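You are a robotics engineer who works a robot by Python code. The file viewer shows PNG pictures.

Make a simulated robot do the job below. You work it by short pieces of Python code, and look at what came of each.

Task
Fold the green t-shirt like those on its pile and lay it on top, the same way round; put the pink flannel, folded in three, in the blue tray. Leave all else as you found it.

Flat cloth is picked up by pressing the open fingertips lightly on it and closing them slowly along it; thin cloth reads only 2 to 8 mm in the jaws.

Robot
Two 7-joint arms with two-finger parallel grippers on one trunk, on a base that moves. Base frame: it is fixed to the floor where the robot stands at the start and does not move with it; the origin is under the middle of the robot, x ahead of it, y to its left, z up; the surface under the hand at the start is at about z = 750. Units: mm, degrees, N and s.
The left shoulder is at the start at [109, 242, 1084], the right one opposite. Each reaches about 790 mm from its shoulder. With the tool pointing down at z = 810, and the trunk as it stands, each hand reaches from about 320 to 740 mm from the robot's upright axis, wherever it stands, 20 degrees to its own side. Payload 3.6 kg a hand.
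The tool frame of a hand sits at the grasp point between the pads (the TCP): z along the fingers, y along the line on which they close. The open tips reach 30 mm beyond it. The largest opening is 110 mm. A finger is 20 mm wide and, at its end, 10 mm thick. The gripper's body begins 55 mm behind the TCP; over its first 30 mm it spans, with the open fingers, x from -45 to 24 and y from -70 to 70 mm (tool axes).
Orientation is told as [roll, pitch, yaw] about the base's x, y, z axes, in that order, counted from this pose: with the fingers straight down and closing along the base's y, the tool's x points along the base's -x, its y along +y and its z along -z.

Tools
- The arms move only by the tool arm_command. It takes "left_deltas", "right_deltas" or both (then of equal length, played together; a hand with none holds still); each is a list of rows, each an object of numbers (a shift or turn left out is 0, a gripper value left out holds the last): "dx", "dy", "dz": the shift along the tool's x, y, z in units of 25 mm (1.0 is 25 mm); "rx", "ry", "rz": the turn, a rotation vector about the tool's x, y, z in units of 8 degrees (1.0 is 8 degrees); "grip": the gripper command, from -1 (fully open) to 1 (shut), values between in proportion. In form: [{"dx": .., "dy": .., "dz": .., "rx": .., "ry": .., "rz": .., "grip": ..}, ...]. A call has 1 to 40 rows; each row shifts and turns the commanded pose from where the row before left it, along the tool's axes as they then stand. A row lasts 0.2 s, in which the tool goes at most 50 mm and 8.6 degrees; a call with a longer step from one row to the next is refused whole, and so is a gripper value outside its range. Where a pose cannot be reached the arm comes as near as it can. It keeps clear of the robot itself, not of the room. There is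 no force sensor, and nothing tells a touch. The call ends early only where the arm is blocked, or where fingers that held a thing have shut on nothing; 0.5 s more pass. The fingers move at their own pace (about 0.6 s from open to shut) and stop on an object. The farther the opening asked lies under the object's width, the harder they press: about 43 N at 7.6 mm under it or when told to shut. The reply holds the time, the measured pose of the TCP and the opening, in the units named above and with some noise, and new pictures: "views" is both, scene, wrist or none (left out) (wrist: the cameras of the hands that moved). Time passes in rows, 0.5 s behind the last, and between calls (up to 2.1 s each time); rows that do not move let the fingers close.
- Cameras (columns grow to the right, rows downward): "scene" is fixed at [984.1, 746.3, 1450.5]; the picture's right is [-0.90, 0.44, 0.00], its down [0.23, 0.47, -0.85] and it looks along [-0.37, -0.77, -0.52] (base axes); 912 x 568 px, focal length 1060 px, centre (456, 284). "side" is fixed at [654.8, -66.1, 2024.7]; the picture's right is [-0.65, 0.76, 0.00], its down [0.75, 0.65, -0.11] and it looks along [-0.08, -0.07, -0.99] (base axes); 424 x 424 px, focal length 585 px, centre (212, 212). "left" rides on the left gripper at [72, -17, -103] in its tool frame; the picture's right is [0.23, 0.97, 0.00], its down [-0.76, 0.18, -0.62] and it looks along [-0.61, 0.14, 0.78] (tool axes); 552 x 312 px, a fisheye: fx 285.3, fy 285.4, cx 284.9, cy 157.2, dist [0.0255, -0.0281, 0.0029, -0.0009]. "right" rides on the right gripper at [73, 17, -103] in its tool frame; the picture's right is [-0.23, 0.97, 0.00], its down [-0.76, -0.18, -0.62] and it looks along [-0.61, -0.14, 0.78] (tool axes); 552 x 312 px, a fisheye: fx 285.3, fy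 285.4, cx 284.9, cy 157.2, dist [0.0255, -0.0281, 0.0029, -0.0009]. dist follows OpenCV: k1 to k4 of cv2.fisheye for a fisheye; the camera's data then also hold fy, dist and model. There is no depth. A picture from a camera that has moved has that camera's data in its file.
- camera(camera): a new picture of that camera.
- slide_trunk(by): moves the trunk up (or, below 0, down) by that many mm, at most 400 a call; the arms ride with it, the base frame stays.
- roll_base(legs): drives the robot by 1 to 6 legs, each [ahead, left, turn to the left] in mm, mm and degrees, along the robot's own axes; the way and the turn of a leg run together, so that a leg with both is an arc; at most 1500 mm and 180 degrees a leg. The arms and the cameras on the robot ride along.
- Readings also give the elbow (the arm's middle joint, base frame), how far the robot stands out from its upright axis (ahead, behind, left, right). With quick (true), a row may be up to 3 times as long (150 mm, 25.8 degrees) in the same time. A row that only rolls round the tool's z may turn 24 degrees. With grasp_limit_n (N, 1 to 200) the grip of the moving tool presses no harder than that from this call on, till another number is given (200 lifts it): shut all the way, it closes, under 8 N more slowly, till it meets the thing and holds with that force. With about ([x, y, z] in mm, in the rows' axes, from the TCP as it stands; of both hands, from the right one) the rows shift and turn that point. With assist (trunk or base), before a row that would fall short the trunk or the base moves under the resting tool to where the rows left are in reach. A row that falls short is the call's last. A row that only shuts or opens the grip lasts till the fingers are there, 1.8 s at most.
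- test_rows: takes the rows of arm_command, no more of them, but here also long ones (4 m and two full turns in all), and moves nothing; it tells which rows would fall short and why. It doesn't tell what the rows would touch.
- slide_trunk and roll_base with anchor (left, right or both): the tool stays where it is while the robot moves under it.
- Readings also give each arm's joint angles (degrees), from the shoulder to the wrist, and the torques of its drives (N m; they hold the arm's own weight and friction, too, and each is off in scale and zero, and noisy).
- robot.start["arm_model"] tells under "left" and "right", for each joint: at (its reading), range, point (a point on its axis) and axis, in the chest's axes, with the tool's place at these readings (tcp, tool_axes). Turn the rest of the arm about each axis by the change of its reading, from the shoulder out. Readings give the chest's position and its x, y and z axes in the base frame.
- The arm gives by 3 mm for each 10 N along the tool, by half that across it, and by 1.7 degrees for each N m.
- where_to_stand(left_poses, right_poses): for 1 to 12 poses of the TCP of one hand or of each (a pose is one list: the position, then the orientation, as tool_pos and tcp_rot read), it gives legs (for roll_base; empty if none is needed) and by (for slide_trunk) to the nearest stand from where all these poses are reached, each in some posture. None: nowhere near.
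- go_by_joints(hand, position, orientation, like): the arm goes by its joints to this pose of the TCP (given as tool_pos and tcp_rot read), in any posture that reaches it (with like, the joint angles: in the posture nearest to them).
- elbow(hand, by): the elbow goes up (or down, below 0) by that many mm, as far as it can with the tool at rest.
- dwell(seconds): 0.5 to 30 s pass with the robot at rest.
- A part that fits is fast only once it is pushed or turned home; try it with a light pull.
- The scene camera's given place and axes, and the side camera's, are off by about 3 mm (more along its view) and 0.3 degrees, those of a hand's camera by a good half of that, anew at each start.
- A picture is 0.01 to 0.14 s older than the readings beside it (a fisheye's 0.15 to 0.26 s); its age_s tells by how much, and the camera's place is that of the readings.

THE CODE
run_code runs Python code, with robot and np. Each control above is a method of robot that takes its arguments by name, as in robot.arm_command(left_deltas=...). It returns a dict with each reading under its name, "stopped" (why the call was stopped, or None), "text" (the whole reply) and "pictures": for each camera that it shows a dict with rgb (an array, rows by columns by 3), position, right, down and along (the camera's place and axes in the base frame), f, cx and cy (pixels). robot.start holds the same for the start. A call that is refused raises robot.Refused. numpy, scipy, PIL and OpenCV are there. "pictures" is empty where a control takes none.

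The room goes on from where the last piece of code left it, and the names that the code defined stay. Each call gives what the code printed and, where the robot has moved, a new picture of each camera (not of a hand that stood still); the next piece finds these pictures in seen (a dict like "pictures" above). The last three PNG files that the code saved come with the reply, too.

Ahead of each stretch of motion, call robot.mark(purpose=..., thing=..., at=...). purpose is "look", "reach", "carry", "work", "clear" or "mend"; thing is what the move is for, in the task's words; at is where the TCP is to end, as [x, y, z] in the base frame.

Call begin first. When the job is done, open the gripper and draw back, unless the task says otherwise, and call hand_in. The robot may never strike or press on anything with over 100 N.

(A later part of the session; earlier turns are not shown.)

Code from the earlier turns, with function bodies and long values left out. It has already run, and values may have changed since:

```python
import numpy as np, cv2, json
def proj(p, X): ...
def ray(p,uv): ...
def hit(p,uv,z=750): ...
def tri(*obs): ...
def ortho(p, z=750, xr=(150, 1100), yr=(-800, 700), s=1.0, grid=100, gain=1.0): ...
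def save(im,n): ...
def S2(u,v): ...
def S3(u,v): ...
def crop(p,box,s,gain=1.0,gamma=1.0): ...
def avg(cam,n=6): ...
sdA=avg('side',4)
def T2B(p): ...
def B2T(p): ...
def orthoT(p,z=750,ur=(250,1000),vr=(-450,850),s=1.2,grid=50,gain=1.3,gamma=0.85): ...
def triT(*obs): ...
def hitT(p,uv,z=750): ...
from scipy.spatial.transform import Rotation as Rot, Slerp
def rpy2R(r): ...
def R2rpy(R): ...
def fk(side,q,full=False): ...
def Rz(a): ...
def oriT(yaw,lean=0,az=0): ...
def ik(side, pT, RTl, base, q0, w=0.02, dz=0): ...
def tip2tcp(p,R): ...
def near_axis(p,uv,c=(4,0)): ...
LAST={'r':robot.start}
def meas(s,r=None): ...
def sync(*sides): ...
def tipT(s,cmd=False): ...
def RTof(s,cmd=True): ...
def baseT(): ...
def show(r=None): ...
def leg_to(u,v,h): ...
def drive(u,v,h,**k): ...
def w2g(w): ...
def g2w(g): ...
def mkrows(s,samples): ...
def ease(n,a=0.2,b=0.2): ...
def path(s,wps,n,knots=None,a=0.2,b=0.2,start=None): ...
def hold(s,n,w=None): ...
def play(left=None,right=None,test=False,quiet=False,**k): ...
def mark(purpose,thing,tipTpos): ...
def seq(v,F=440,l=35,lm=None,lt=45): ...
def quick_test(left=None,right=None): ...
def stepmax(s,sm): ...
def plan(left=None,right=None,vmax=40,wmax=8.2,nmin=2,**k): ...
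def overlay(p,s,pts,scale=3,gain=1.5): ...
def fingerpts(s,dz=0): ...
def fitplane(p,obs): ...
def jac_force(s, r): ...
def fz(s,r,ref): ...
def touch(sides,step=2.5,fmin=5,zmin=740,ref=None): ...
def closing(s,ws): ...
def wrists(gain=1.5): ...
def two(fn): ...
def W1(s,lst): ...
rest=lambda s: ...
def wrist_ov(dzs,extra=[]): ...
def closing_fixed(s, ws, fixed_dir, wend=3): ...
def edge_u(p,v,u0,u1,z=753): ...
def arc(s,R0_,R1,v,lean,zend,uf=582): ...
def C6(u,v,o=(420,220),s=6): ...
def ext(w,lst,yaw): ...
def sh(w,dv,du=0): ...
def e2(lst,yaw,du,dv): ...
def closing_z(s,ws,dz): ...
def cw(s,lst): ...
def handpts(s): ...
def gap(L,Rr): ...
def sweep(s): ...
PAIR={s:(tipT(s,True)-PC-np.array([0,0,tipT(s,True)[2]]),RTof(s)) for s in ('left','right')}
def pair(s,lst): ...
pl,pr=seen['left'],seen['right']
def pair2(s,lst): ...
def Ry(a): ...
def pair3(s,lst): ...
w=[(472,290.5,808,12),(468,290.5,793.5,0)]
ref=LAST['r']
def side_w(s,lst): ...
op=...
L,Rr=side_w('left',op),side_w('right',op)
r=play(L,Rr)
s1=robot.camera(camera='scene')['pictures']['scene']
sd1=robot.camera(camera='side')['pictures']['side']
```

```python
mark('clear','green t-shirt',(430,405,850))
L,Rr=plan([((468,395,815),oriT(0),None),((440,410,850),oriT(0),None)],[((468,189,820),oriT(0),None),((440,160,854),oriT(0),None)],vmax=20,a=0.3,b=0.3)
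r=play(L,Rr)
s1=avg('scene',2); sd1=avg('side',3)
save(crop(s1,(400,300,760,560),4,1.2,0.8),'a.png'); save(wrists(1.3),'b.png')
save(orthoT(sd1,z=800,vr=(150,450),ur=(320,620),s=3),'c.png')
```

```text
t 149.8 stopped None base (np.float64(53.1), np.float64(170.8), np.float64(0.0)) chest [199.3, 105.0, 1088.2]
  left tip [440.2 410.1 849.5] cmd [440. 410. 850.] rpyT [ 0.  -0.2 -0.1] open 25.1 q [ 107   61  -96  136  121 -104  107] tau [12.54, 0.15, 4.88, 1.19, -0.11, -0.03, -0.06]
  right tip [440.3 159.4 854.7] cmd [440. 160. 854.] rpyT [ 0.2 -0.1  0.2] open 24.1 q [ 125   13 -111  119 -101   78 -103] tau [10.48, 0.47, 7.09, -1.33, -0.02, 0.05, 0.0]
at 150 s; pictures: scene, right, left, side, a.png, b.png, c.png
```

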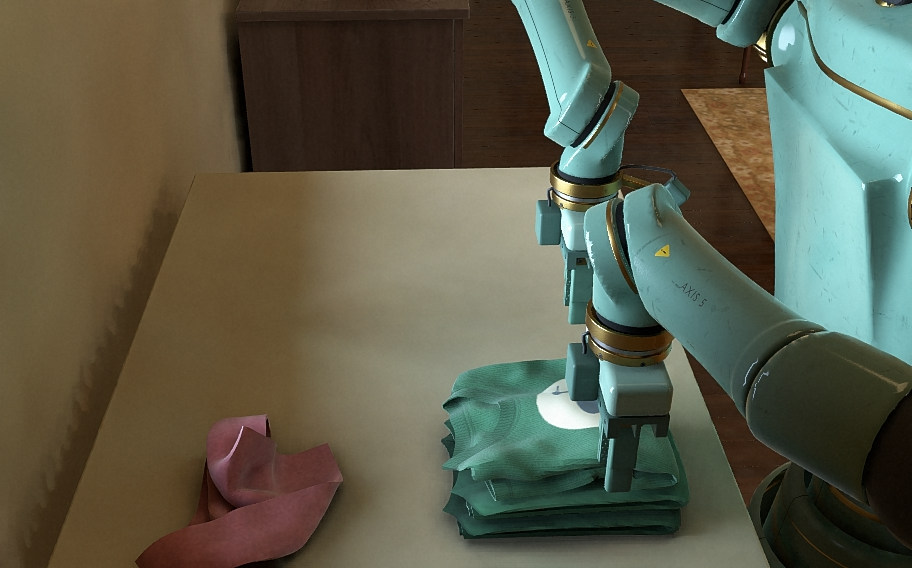

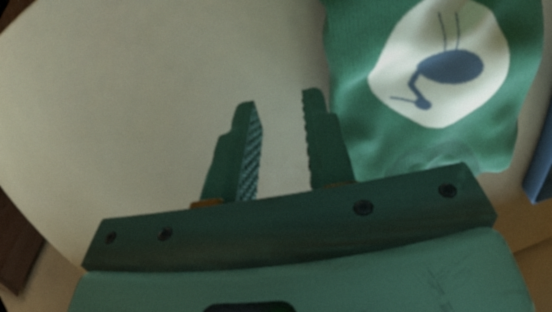

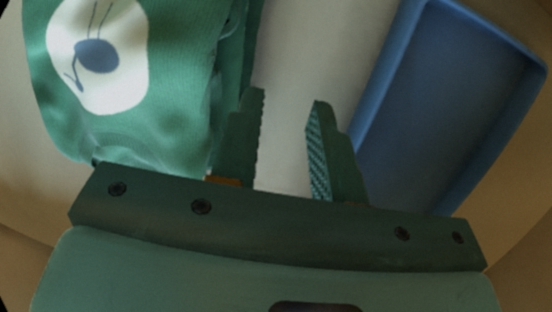

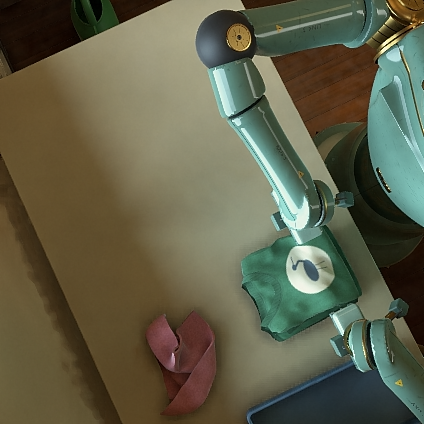

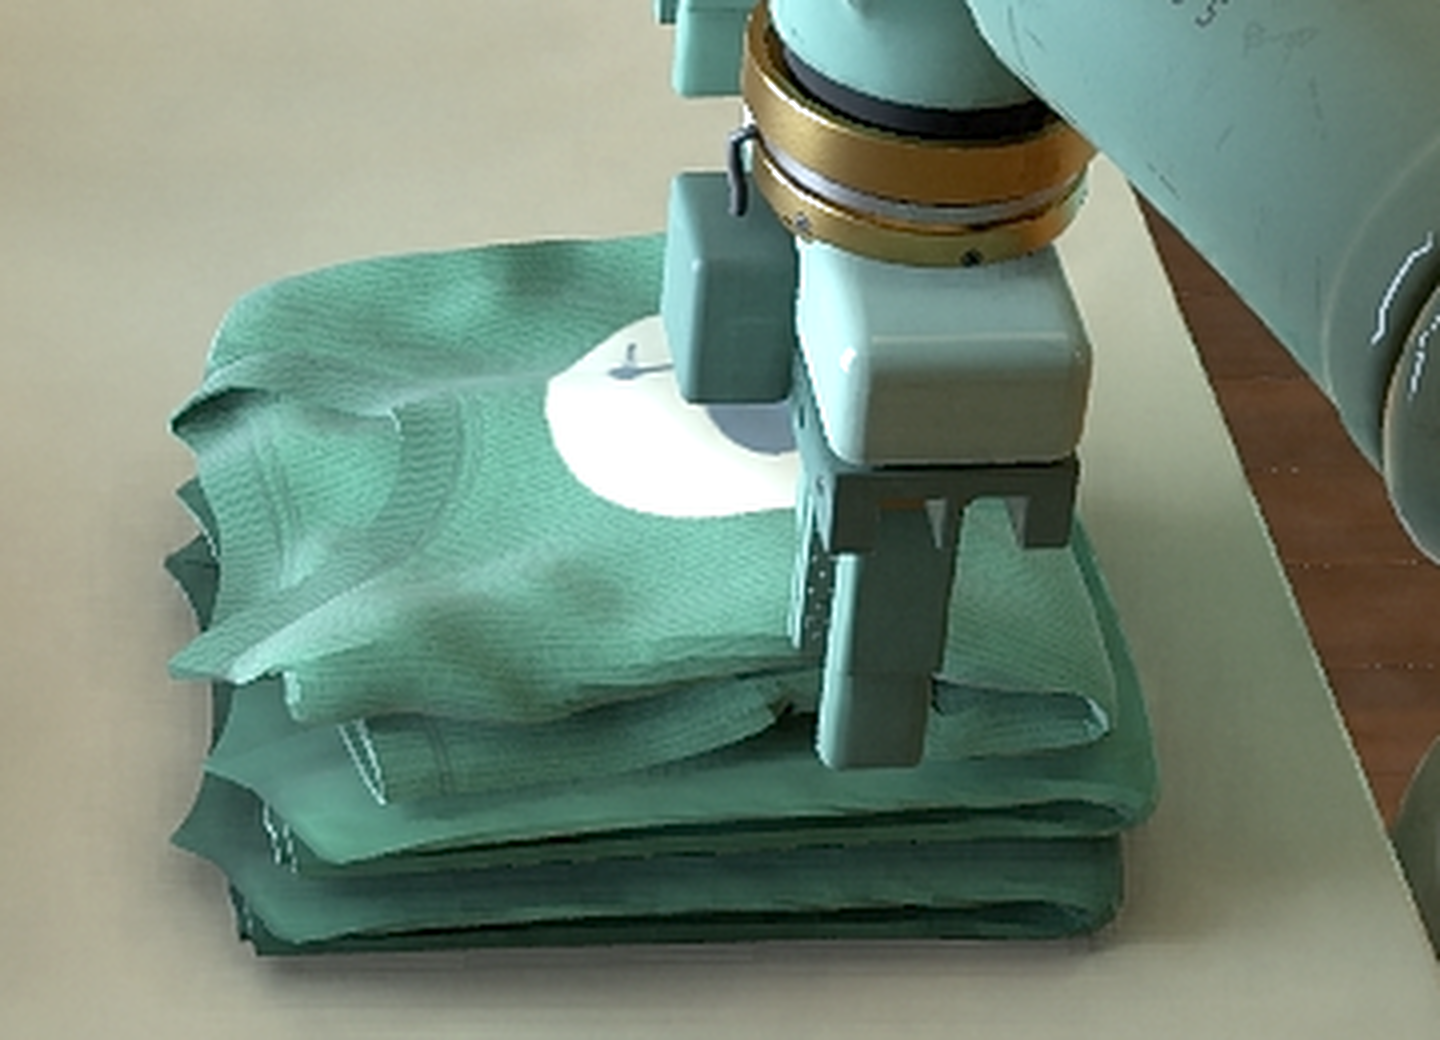

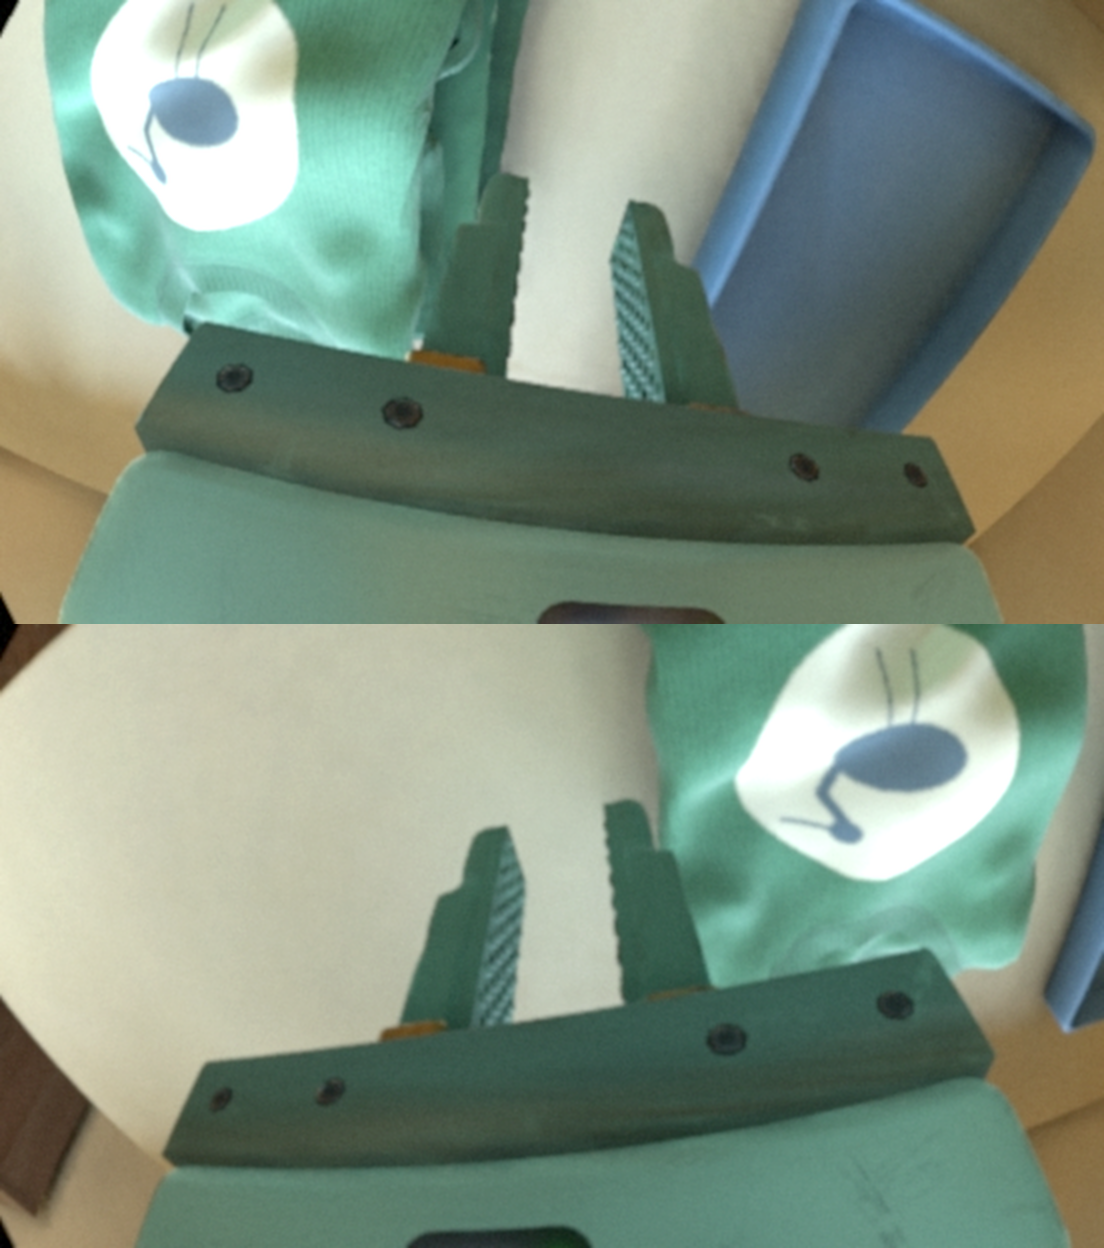

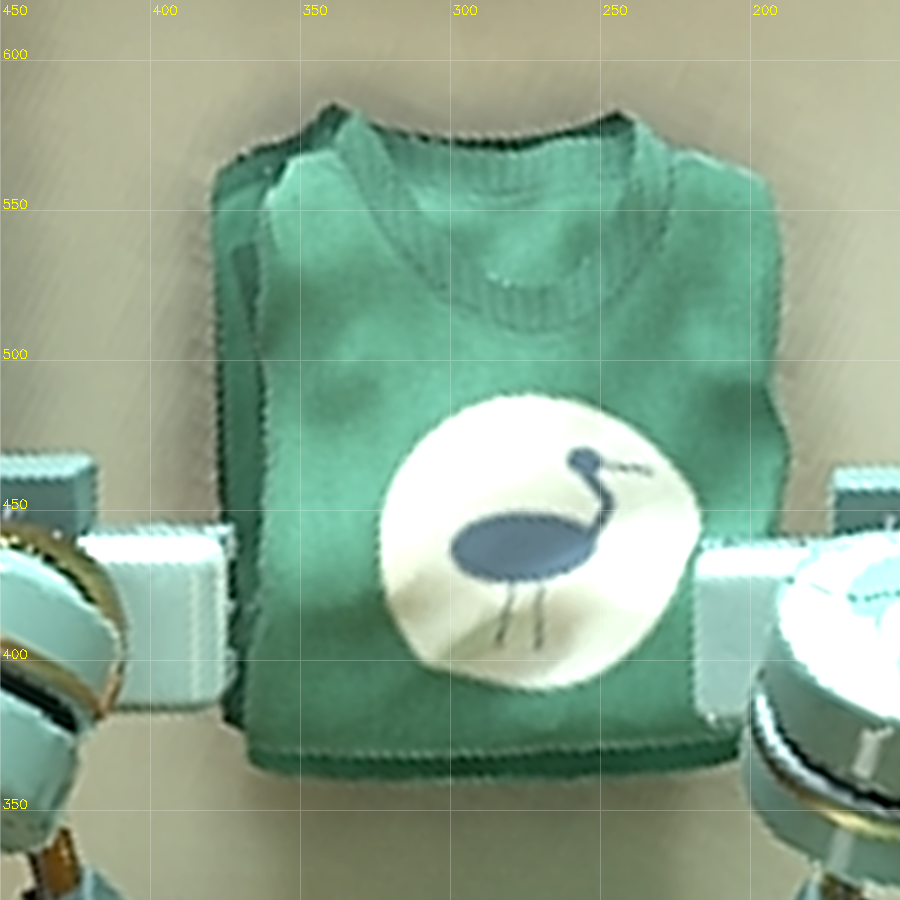

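```python
pl=avg('left',3); pr=avg('right',3)
for n,a,b in [('head',(155,168),(848,832)),('body c',(194,112),(902,757)),('leg1 end',(192,5),(878,650)),('leg2 end',(224,7),(913,650)),('logo top',(215,231),(870,880)),('beak tip',(130,148),(783,820))]:
    print(n,triT((pl,S2(*a)),(pr,S2(b[0],b[1]-624))))
def O3(u,v,z=800): return proj(sd1,T2B([620-v/3,450-u/3,z]))
for n,a,b in [('head',(585,460),(848,832)),('body c',(525,547),(902,757)),('leg1 end',(540,648),(878,650)),('leg2 end',(498,645),(913,650))]:
    print(n,'side+right',triT((sd1,O3(*a)),(pr,S2(b[0],b[1]-624))))
def C4(u,v): return C6(u,v,(400,300),4)
for n,a,b in [('neck L',(170,665),(355,110)),('neck R',(172,425),(637,115)),('collar',(430,490),(530,300)),('head',(625,372),(585,460)),('fold corner L',(1110,720),(250,748)),('hem L',(382,800),(235,250))]:
    print(n,'scene+side',triT((s1,C4(*a)),(sd1,O3(*b))))
```

```text
head (array([471.1, 254.5, 816. ]), array([5.2, 5.2]))
body c (array([445.9, 276.4, 815.1]), array([4.1, 4.1]))
leg1 end (array([408.9, 271.4, 806.9]), array([4., 4.]))
leg2 end (array([409.4, 285.5, 807.4]), array([4., 4.]))
logo top (array([504.4, 271.9, 803.4]), array([4.8, 4.8]))
beak tip (array([469. , 233. , 804.9]), array([4.6, 4.6]))
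head side+right (array([470.7, 252.5, 825.4]), array([1.4, 1.4]))
body c side+right (array([443.3, 271.6, 827.6]), array([2., 2.]))
leg1 end side+right (array([408.9, 267.5, 818.1]), array([2., 2.]))
leg2 end side+right (array([409.7, 281.5, 817. ]), array([2., 2.]))
neck L scene+side (array([585.3, 331.7, 798.8]), array([1.9, 1.9]))
neck R scene+side (array([582.3, 237.7, 794.6]), array([0.8, 0.8]))
collar scene+side (array([521. , 273.2, 800.2]), array([1., 1.]))
head scene+side (array([471.2, 253.9, 819.4]), array([1.9, 1.9]))
fold corner L scene+side (array([374.4, 365.7, 803.7]), array([2.9, 2.9]))
hem L scene+side (array([538.8, 372.5, 793.2]), array([2.6, 2.6]))
at 150 s; pictures: none, as the robot has not moved
```

```python
mark('work','green t-shirt',(440,279,807))
L,Rr=plan([((560,425,885),oriT(0,6,0),40),((640,420,890),oriT(0,12,0),50),((680,415,885),oriT(0,16,0),50)],
          [((455,225,858),oriT(0),55),((456,279,838),oriT(0),75),((444,279,808),oriT(0),75)],vmax=28,knots=[0,1,2,3],a=0.2,b=0.35)
print(len(L),gap(L,Rr),quick_test(L,Rr))
ref=LAST['r']; r=play(L,Rr); print(fz('right',r,ref))
s1=avg('scene',2); sd1=avg('side',2)
save(crop(s1,(400,300,760,560),3,1.2,0.8),'a.png'); save(wrists(1.3),'b.png')
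```

```text
18 [108, 103, 94, 84, 73, 65, 61, 62, 47, 40, 43, 50, 58, 65, 70, 74, 76, 77] every row is in reach
t 154.4 stopped None base (np.float64(53.1), np.float64(170.8), np.float64(0.0)) chest [199.3, 105.0, 1088.2]
  left tip [680.2 415.2 885. ] cmd [680. 415. 885.] rpyT [ -0.  -15.8  -0.2] open 50.2 q [104  43 -87  91 108 -99  79] tau [18.33, 0.84, 6.29, 1.44, -0.27, 0.04, 0.0]
  right tip [444.7 278.7 809.4] cmd [444. 279. 808.] rpyT [-0.1  0.   0.1] open 75.2 q [ 117   -9 -111   95 -100   78 -103] tau [10.0, 0.71, 7.09, -0.51, 0.17, 0.04, 0.01]
0.9969780295730032
at 157 s; pictures: scene, right, left, side, a.png, b.png
```

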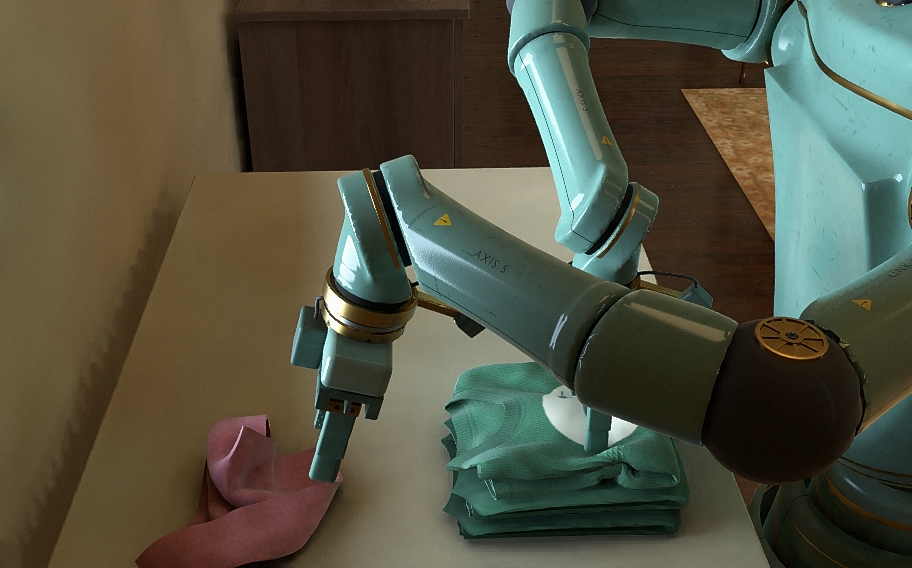

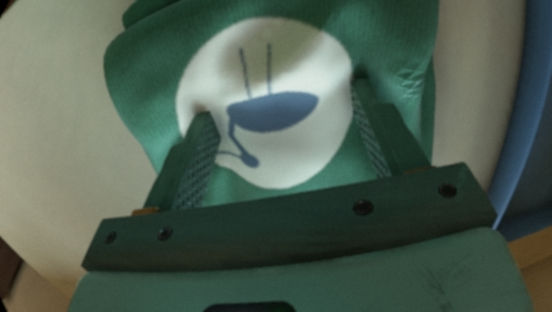

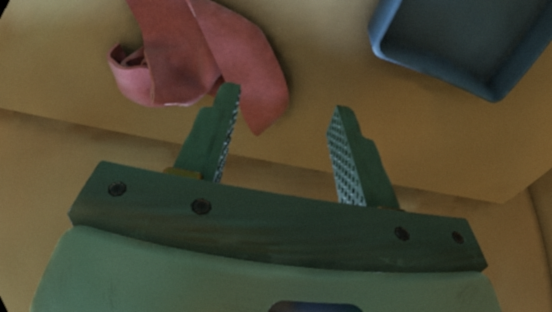

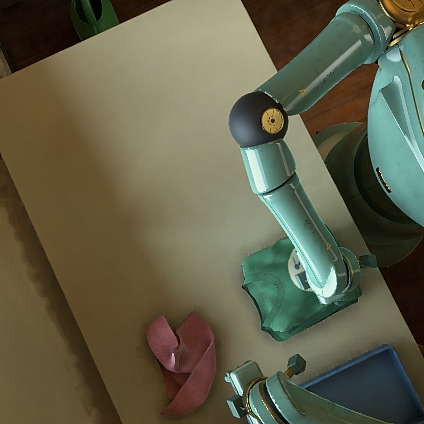

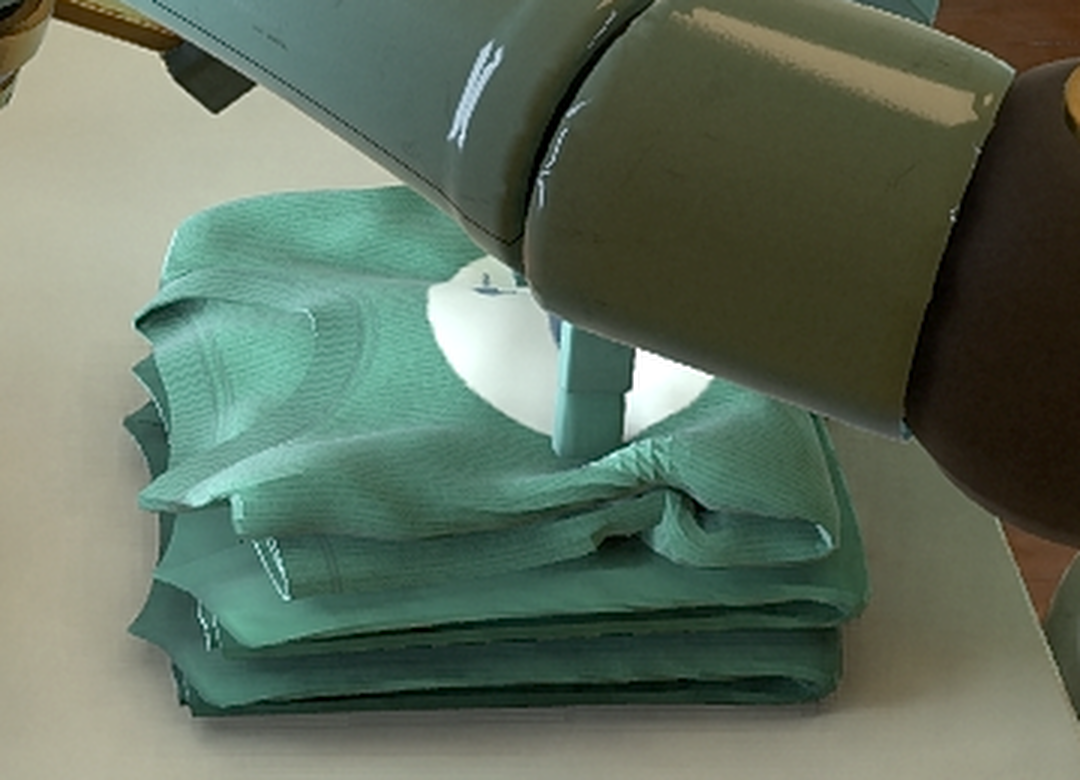

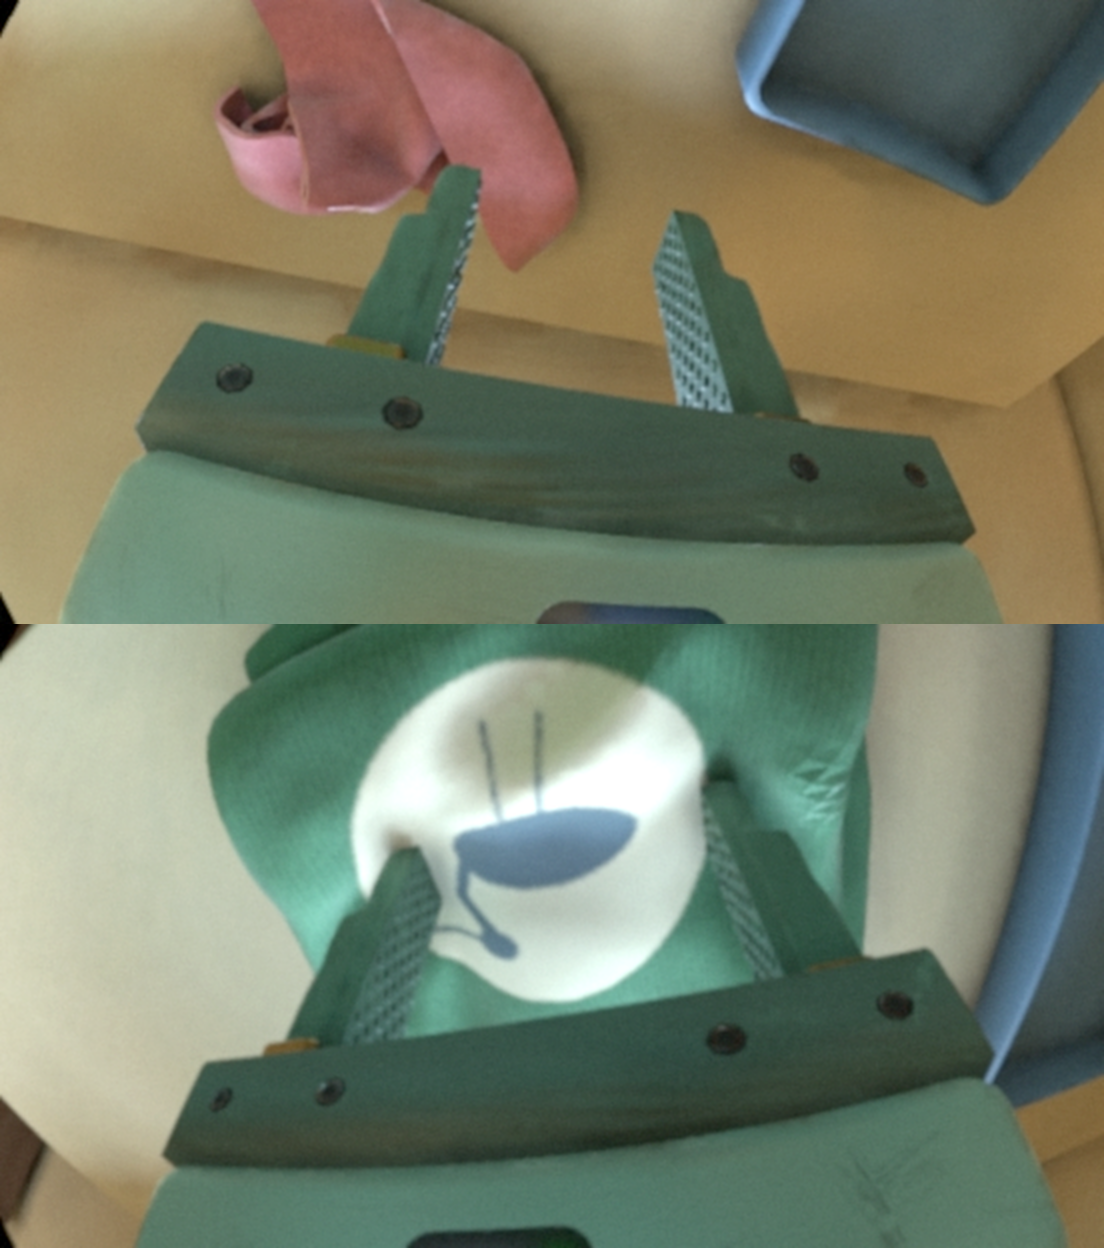

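```python
ref=LAST['r']
_,Rr=plan(None,[((440,279,830),oriT(0),None),((398,280,832),oriT(0),None),((391,280,815),oriT(0),None),((390,280,800),oriT(0),None)],vmax=16,a=0.2,b=0.3)
print(quick_test(None,Rr+[((370,287,800),oriT(0),None)]))
r=play(None,Rr); print(fz('right',r,ref))
s0=robot.camera(camera='scene')['pictures']['scene']
_,Rr=plan(None,[((371,286,800),oriT(0),None)],vmax=6,a=0.2,b=0.3)
r=play(None,Rr); print(fz('right',r,ref))
s1=avg('scene',2)
save(np.vstack([crop(s0,(400,350,760,560),3,1.2,0.8),crop(s1,(400,350,760,560),3,1.2,0.8)]),'a.png')
```

```text
every row is in reach
t 162.9 stopped None base (np.float64(53.1), np.float64(170.7), np.float64(0.0)) chest [198.8, 105.0, 1088.4]
  left tip [679.6 415.5 885.6] cmd [680. 415. 885.] rpyT [ -0.  -15.8  -0.2] open 50.2 q [104  43 -87  92 108 -99  79] tau [17.39, -0.02, 6.32, 1.09, -0.37, 0.08, -0.09]
  right tip [389.9 279.1 803.3] cmd [390. 280. 800.] rpyT [-0.1  0.  -0. ] open 75.2 q [ 118  -11 -111  103 -103   77  -91] tau [7.92, 1.09, 5.13, -0.23, 0.04, -0.13, 0.04]
7.187253541356342
t 164.9 stopped None base (np.float64(53.1), np.float64(170.8), np.float64(0.0)) chest [199.2, 105.0, 1088.2]
  left tip [679.8 415.7 885.3] cmd [680. 415. 885.] rpyT [ -0.  -15.8  -0.2] open 50.2 q [104  43 -87  92 108 -99  79] tau [17.83, 0.31, 6.26, 1.19, -0.34, 0.08, -0.03]
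  right tip [372.8 284.8 802.6] cmd [371. 286. 800.] rpyT [-0.1 -0.4  0. ] open 75.2 q [ 118  -13 -110  105 -104   77  -87] tau [7.33, 0.3, 5.83, 0.38, 0.47, -0.04, 0.1]
7.477702930395395
at 166 s; pictures: scene, right, side, a.png
```

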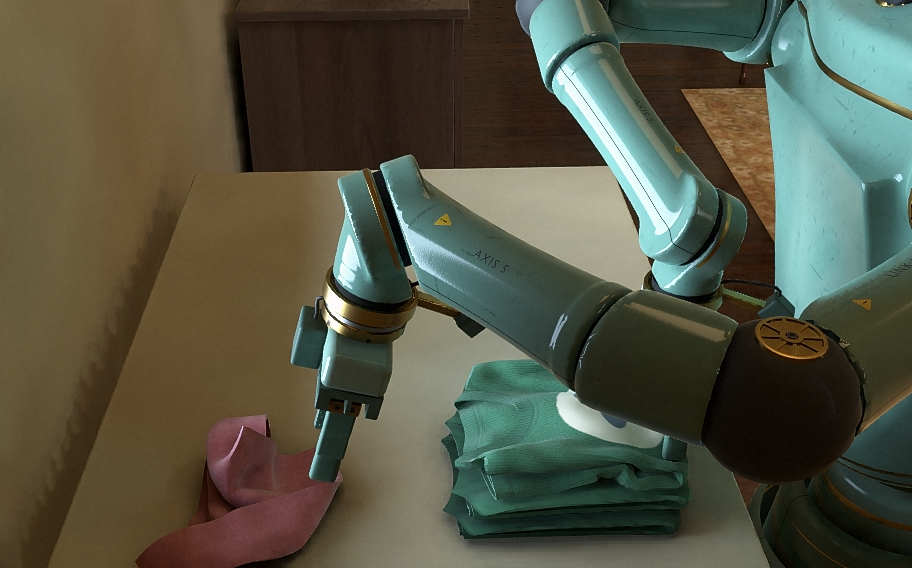

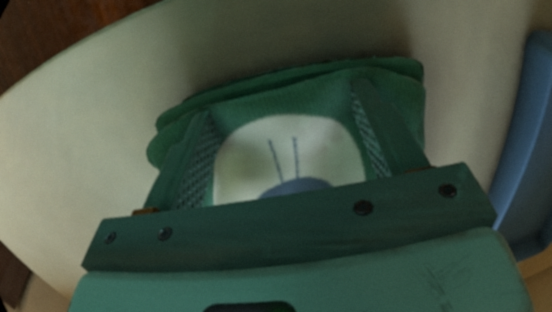

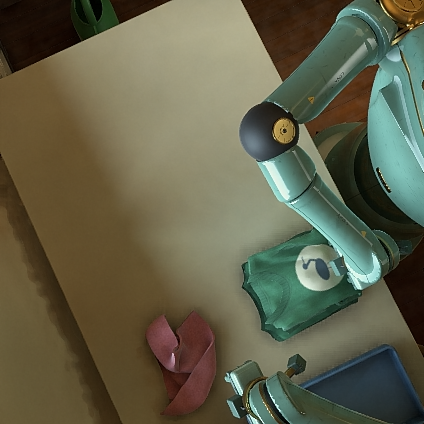

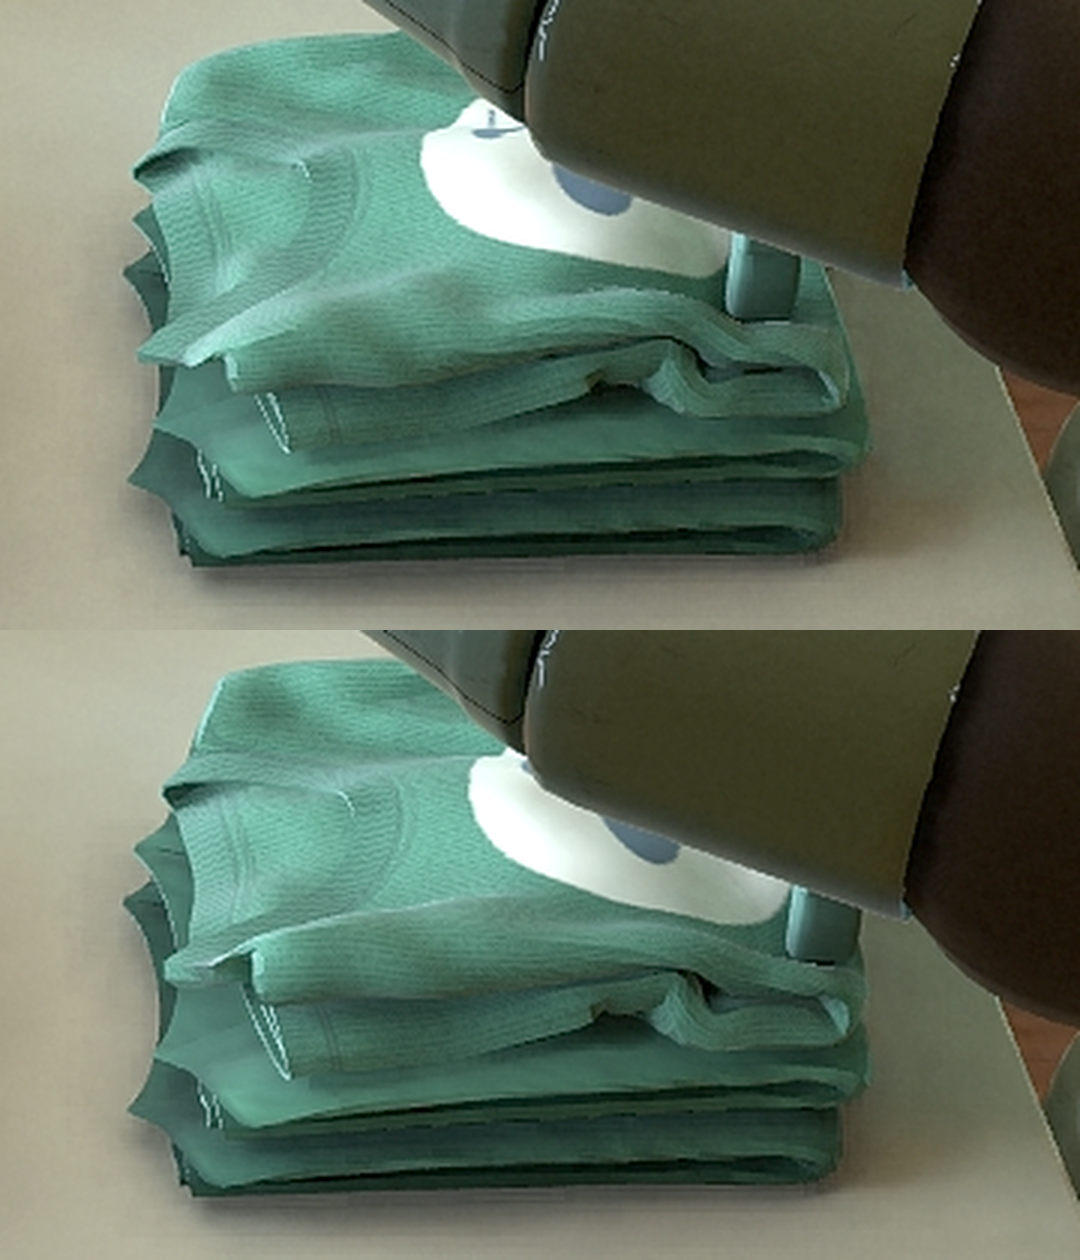

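```python
ref=LAST['r']
_,Rr=plan(None,[((373,285,826),oriT(0),None),((440,283,842),oriT(0),None),((508,281,828),oriT(0),None),((512,281,803),oriT(0),None)],vmax=24,a=0.2,b=0.3)
print(quick_test(None,Rr), min(gap(hold('left',len(Rr)),Rr)))
```

```text
every row is in reach 27
at 169 s; pictures: scene, side
```

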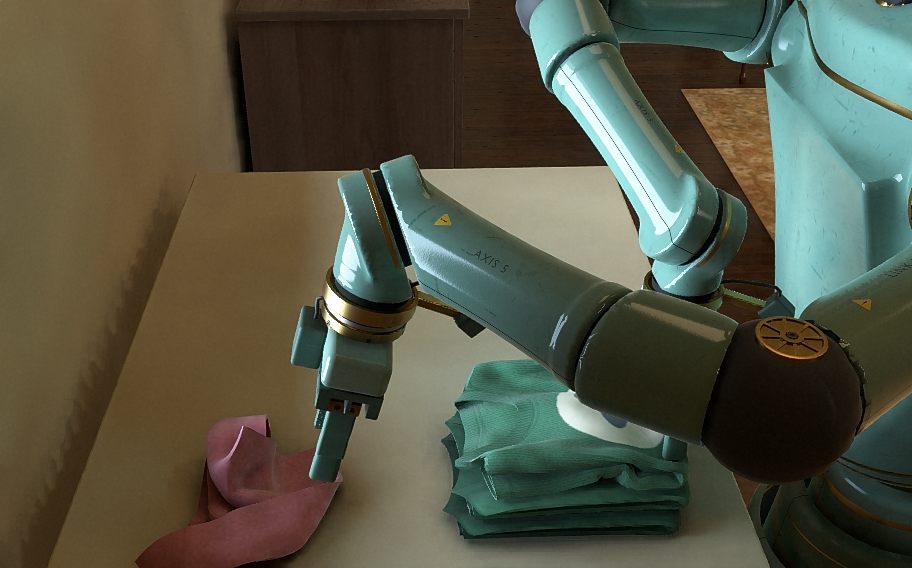

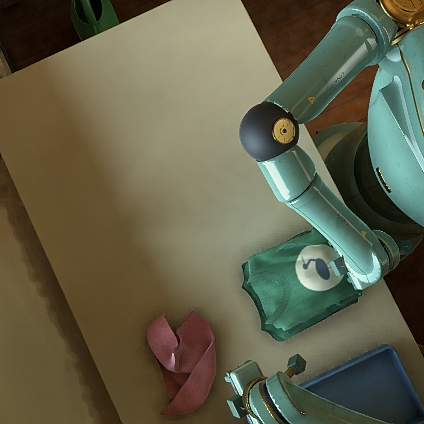

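```python
ref=LAST['r']
_,Rr=plan(None,[((373,285,826),oriT(0),None),((440,283,842),oriT(0),None),((508,281,828),oriT(0),None),((512,281,803),oriT(0),None)],vmax=24,a=0.2,b=0.3)
L=path('left',[((760,425,885),oriT(0,22,0),None)],len(Rr))
print(quick_test(L,Rr), min(gap(L,Rr)))
r=play(L,Rr); f=fz('right',r,ref); print(f)
if f<2.5: touch(['right'],step=2,fmin=3,zmin=797,ref=ref)
z=tipT('right',True)[2]
_,Rr=plan(None,[((530,286,z),oriT(0),None)],vmax=6,a=0.2,b=0.3)
r=play(None,Rr); print(fz('right',r,ref))
s1=avg('scene',2)
save(crop(s1,(400,350,760,560),3,1.2,0.8),'a.png')
```

```text
every row is in reach 66
t 175.2 stopped None base (np.float64(53.1), np.float64(170.8), np.float64(0.0)) chest [198.9, 105.2, 1088.3]
  left tip [759.7 425.4 885. ] cmd [760. 425. 885.] rpyT [ -0.1 -21.8  -0. ] open 50.2 q [101  35 -83  72 100 -91  65] tau [19.37, 0.07, 5.86, 1.88, -0.44, 0.22, -0.08]
  right tip [512.2 280.5 804.5] cmd [512. 281. 803.] rpyT [-0.1  0.3  0.1] open 75.2 q [ 115  -10 -114   80  -97   80 -118] tau [11.46, 1.71, 6.25, -1.42, -0.26, -0.07, 0.03]
-8.624673847719786
right cmd z 801.0 meas 803.8 F -4.8 [10.22, 1.3, 5.17, -0.95]
right cmd z 799.0 meas 803.0 F -2.0 [9.58, 1.33, 3.85, -0.93]
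right cmd z 797.0 meas 802.6 F 0.8 [8.51, 0.34, 3.15, -1.3]
t 178.3 stopped None base (np.float64(53.0), np.float64(170.8), np.float64(0.0)) chest [197.9, 105.3, 1088.5]
  left tip [758.7 425.  885.5] cmd [760. 425. 885.] rpyT [  0.  -21.8  -0. ] open 50.2 q [101  35 -83  72 100 -91  65] tau [19.95, 0.79, 6.0, 1.66, -0.32, 0.14, -0.03]
  right tip [527.6 285.2 802.1] cmd [530. 286. 797.] rpyT [0.  0.4 0.1] open 75.2 q [ 114  -11 -114   75  -96   81 -122] tau [10.01, 1.22, 3.16, -2.67, -1.18, -0.58, 0.05]
-2.7557114802657345
at 180 s; pictures: scene, right, left, side, a.png
```

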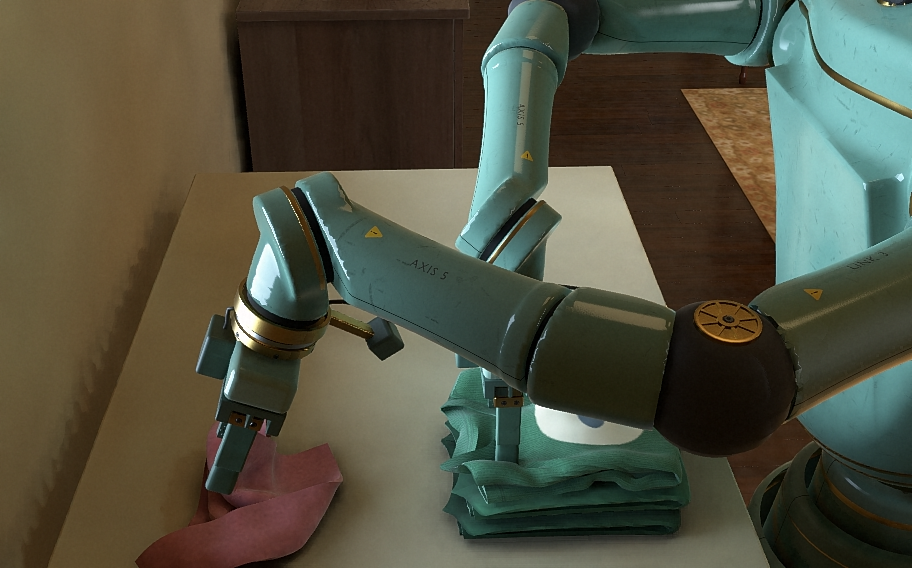

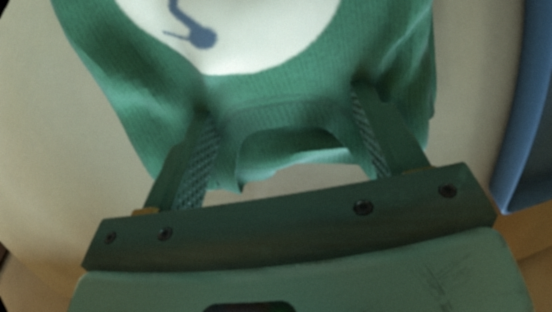

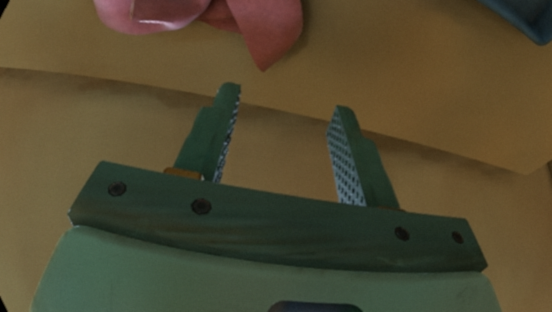

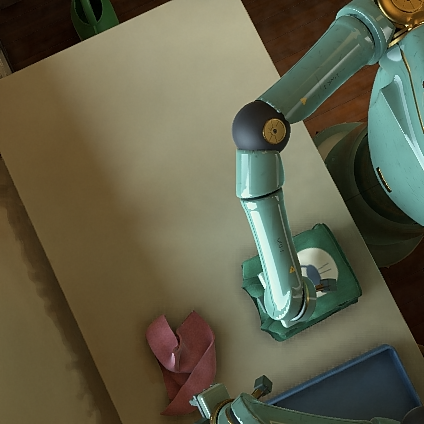

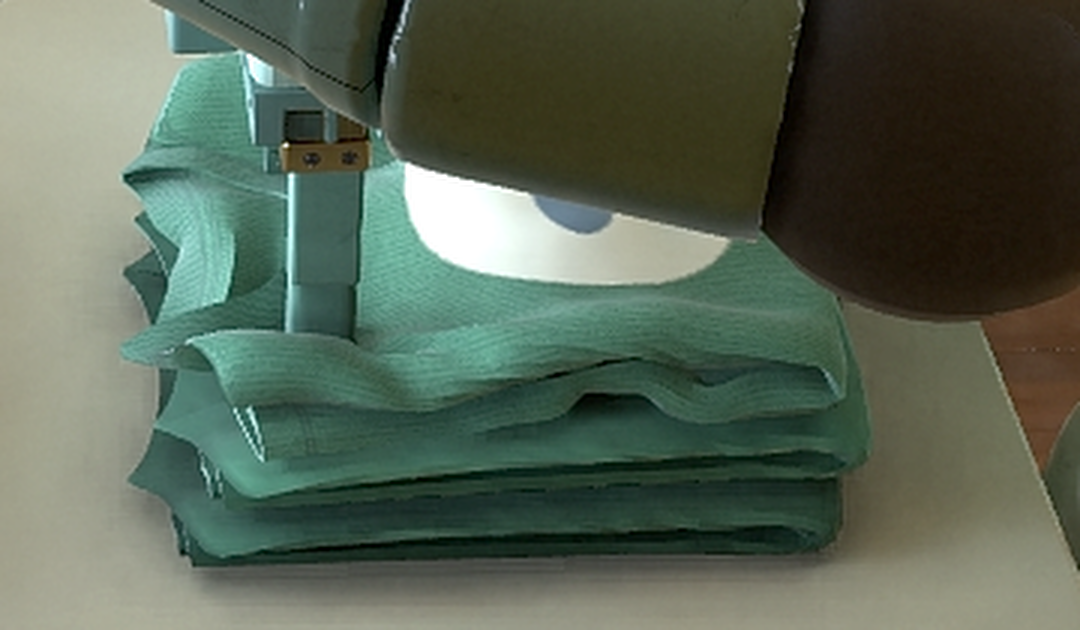

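```python
mark('clear','green t-shirt',(600,170,880))
L,Rr=plan([((750,400,888),oriT(-25,22,5),None),((745,350,890),oriT(-75,22,15),44)],[((532,284,835),oriT(0),None),((620,150,880),oriT(-72,0,0),40)],vmax=30,knots=[0,1,3.2],a=0.2,b=0.2)
print(len(L),gap(L,Rr),quick_test(L,Rr))
```

```text
16 [64, 60, 56, 54, 54, 58, 50, 37, 37, 37, 37, 36, 34, 45, 32, 30] every row is in reach
at 181 s; pictures: scene, side
```

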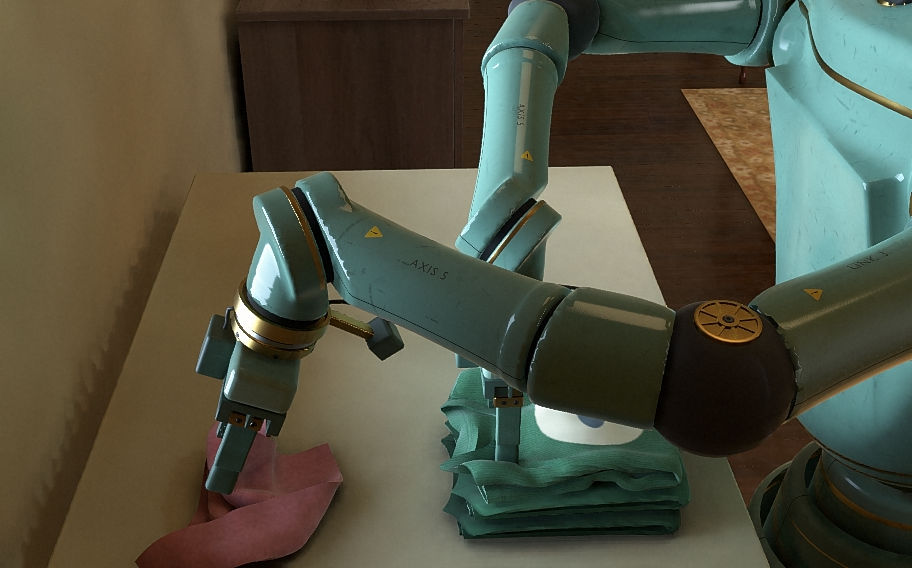

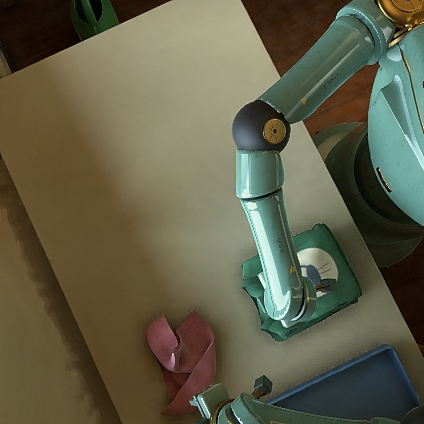

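```python
plA=robot.camera(camera='left')['pictures']['left']
_,Rr=plan(None,[((532,284,835),oriT(0),None),((635,165,880),oriT(-72,0,0),40)],vmax=30,knots=[0,1,3.6],a=0.2,b=0.2)
print(len(Rr),min(gap(hold('left',len(Rr)),Rr)),quick_test(None,Rr))
r=play(None,Rr)
s1=avg('scene',2); sd1=avg('side',3); pr=avg('right',2)
save(orthoT(sd1,z=800,vr=(150,450),ur=(320,620),s=3),'c.png')
save(crop(sdA,(130,300,230,424),10,1.5,0.8),'a.png')
save(np.vstack([crop(plA,(60,0,360,130),4,1.5,0.8),crop(pr,(252,0,552,130),4,1.5,0.8)]),'b.png')
```

```text
15 52 every row is in reach
t 187.5 stopped None base (np.float64(53.1), np.float64(170.8), np.float64(0.0)) chest [199.5, 104.9, 1088.3]
  left tip [759.6 425.3 884.9] cmd [760. 425. 885.] rpyT [  0.  -21.8  -0. ] open 50.2 q [101  35 -83  72 100 -91  65] tau [19.77, 0.08, 5.88, 1.49, -0.33, 0.14, -0.06]
  right tip [635.4 163.5 880. ] cmd [635. 165. 880.] rpyT [ -0.2   0.2 -71.8] open 40.3 q [ 121    5 -114   70  -92   90  -76] tau [14.69, 0.88, 6.79, -2.08, -0.11, -0.01, 0.05]
at 188 s; pictures: scene, right, side, c.png, a.png, b.png
```

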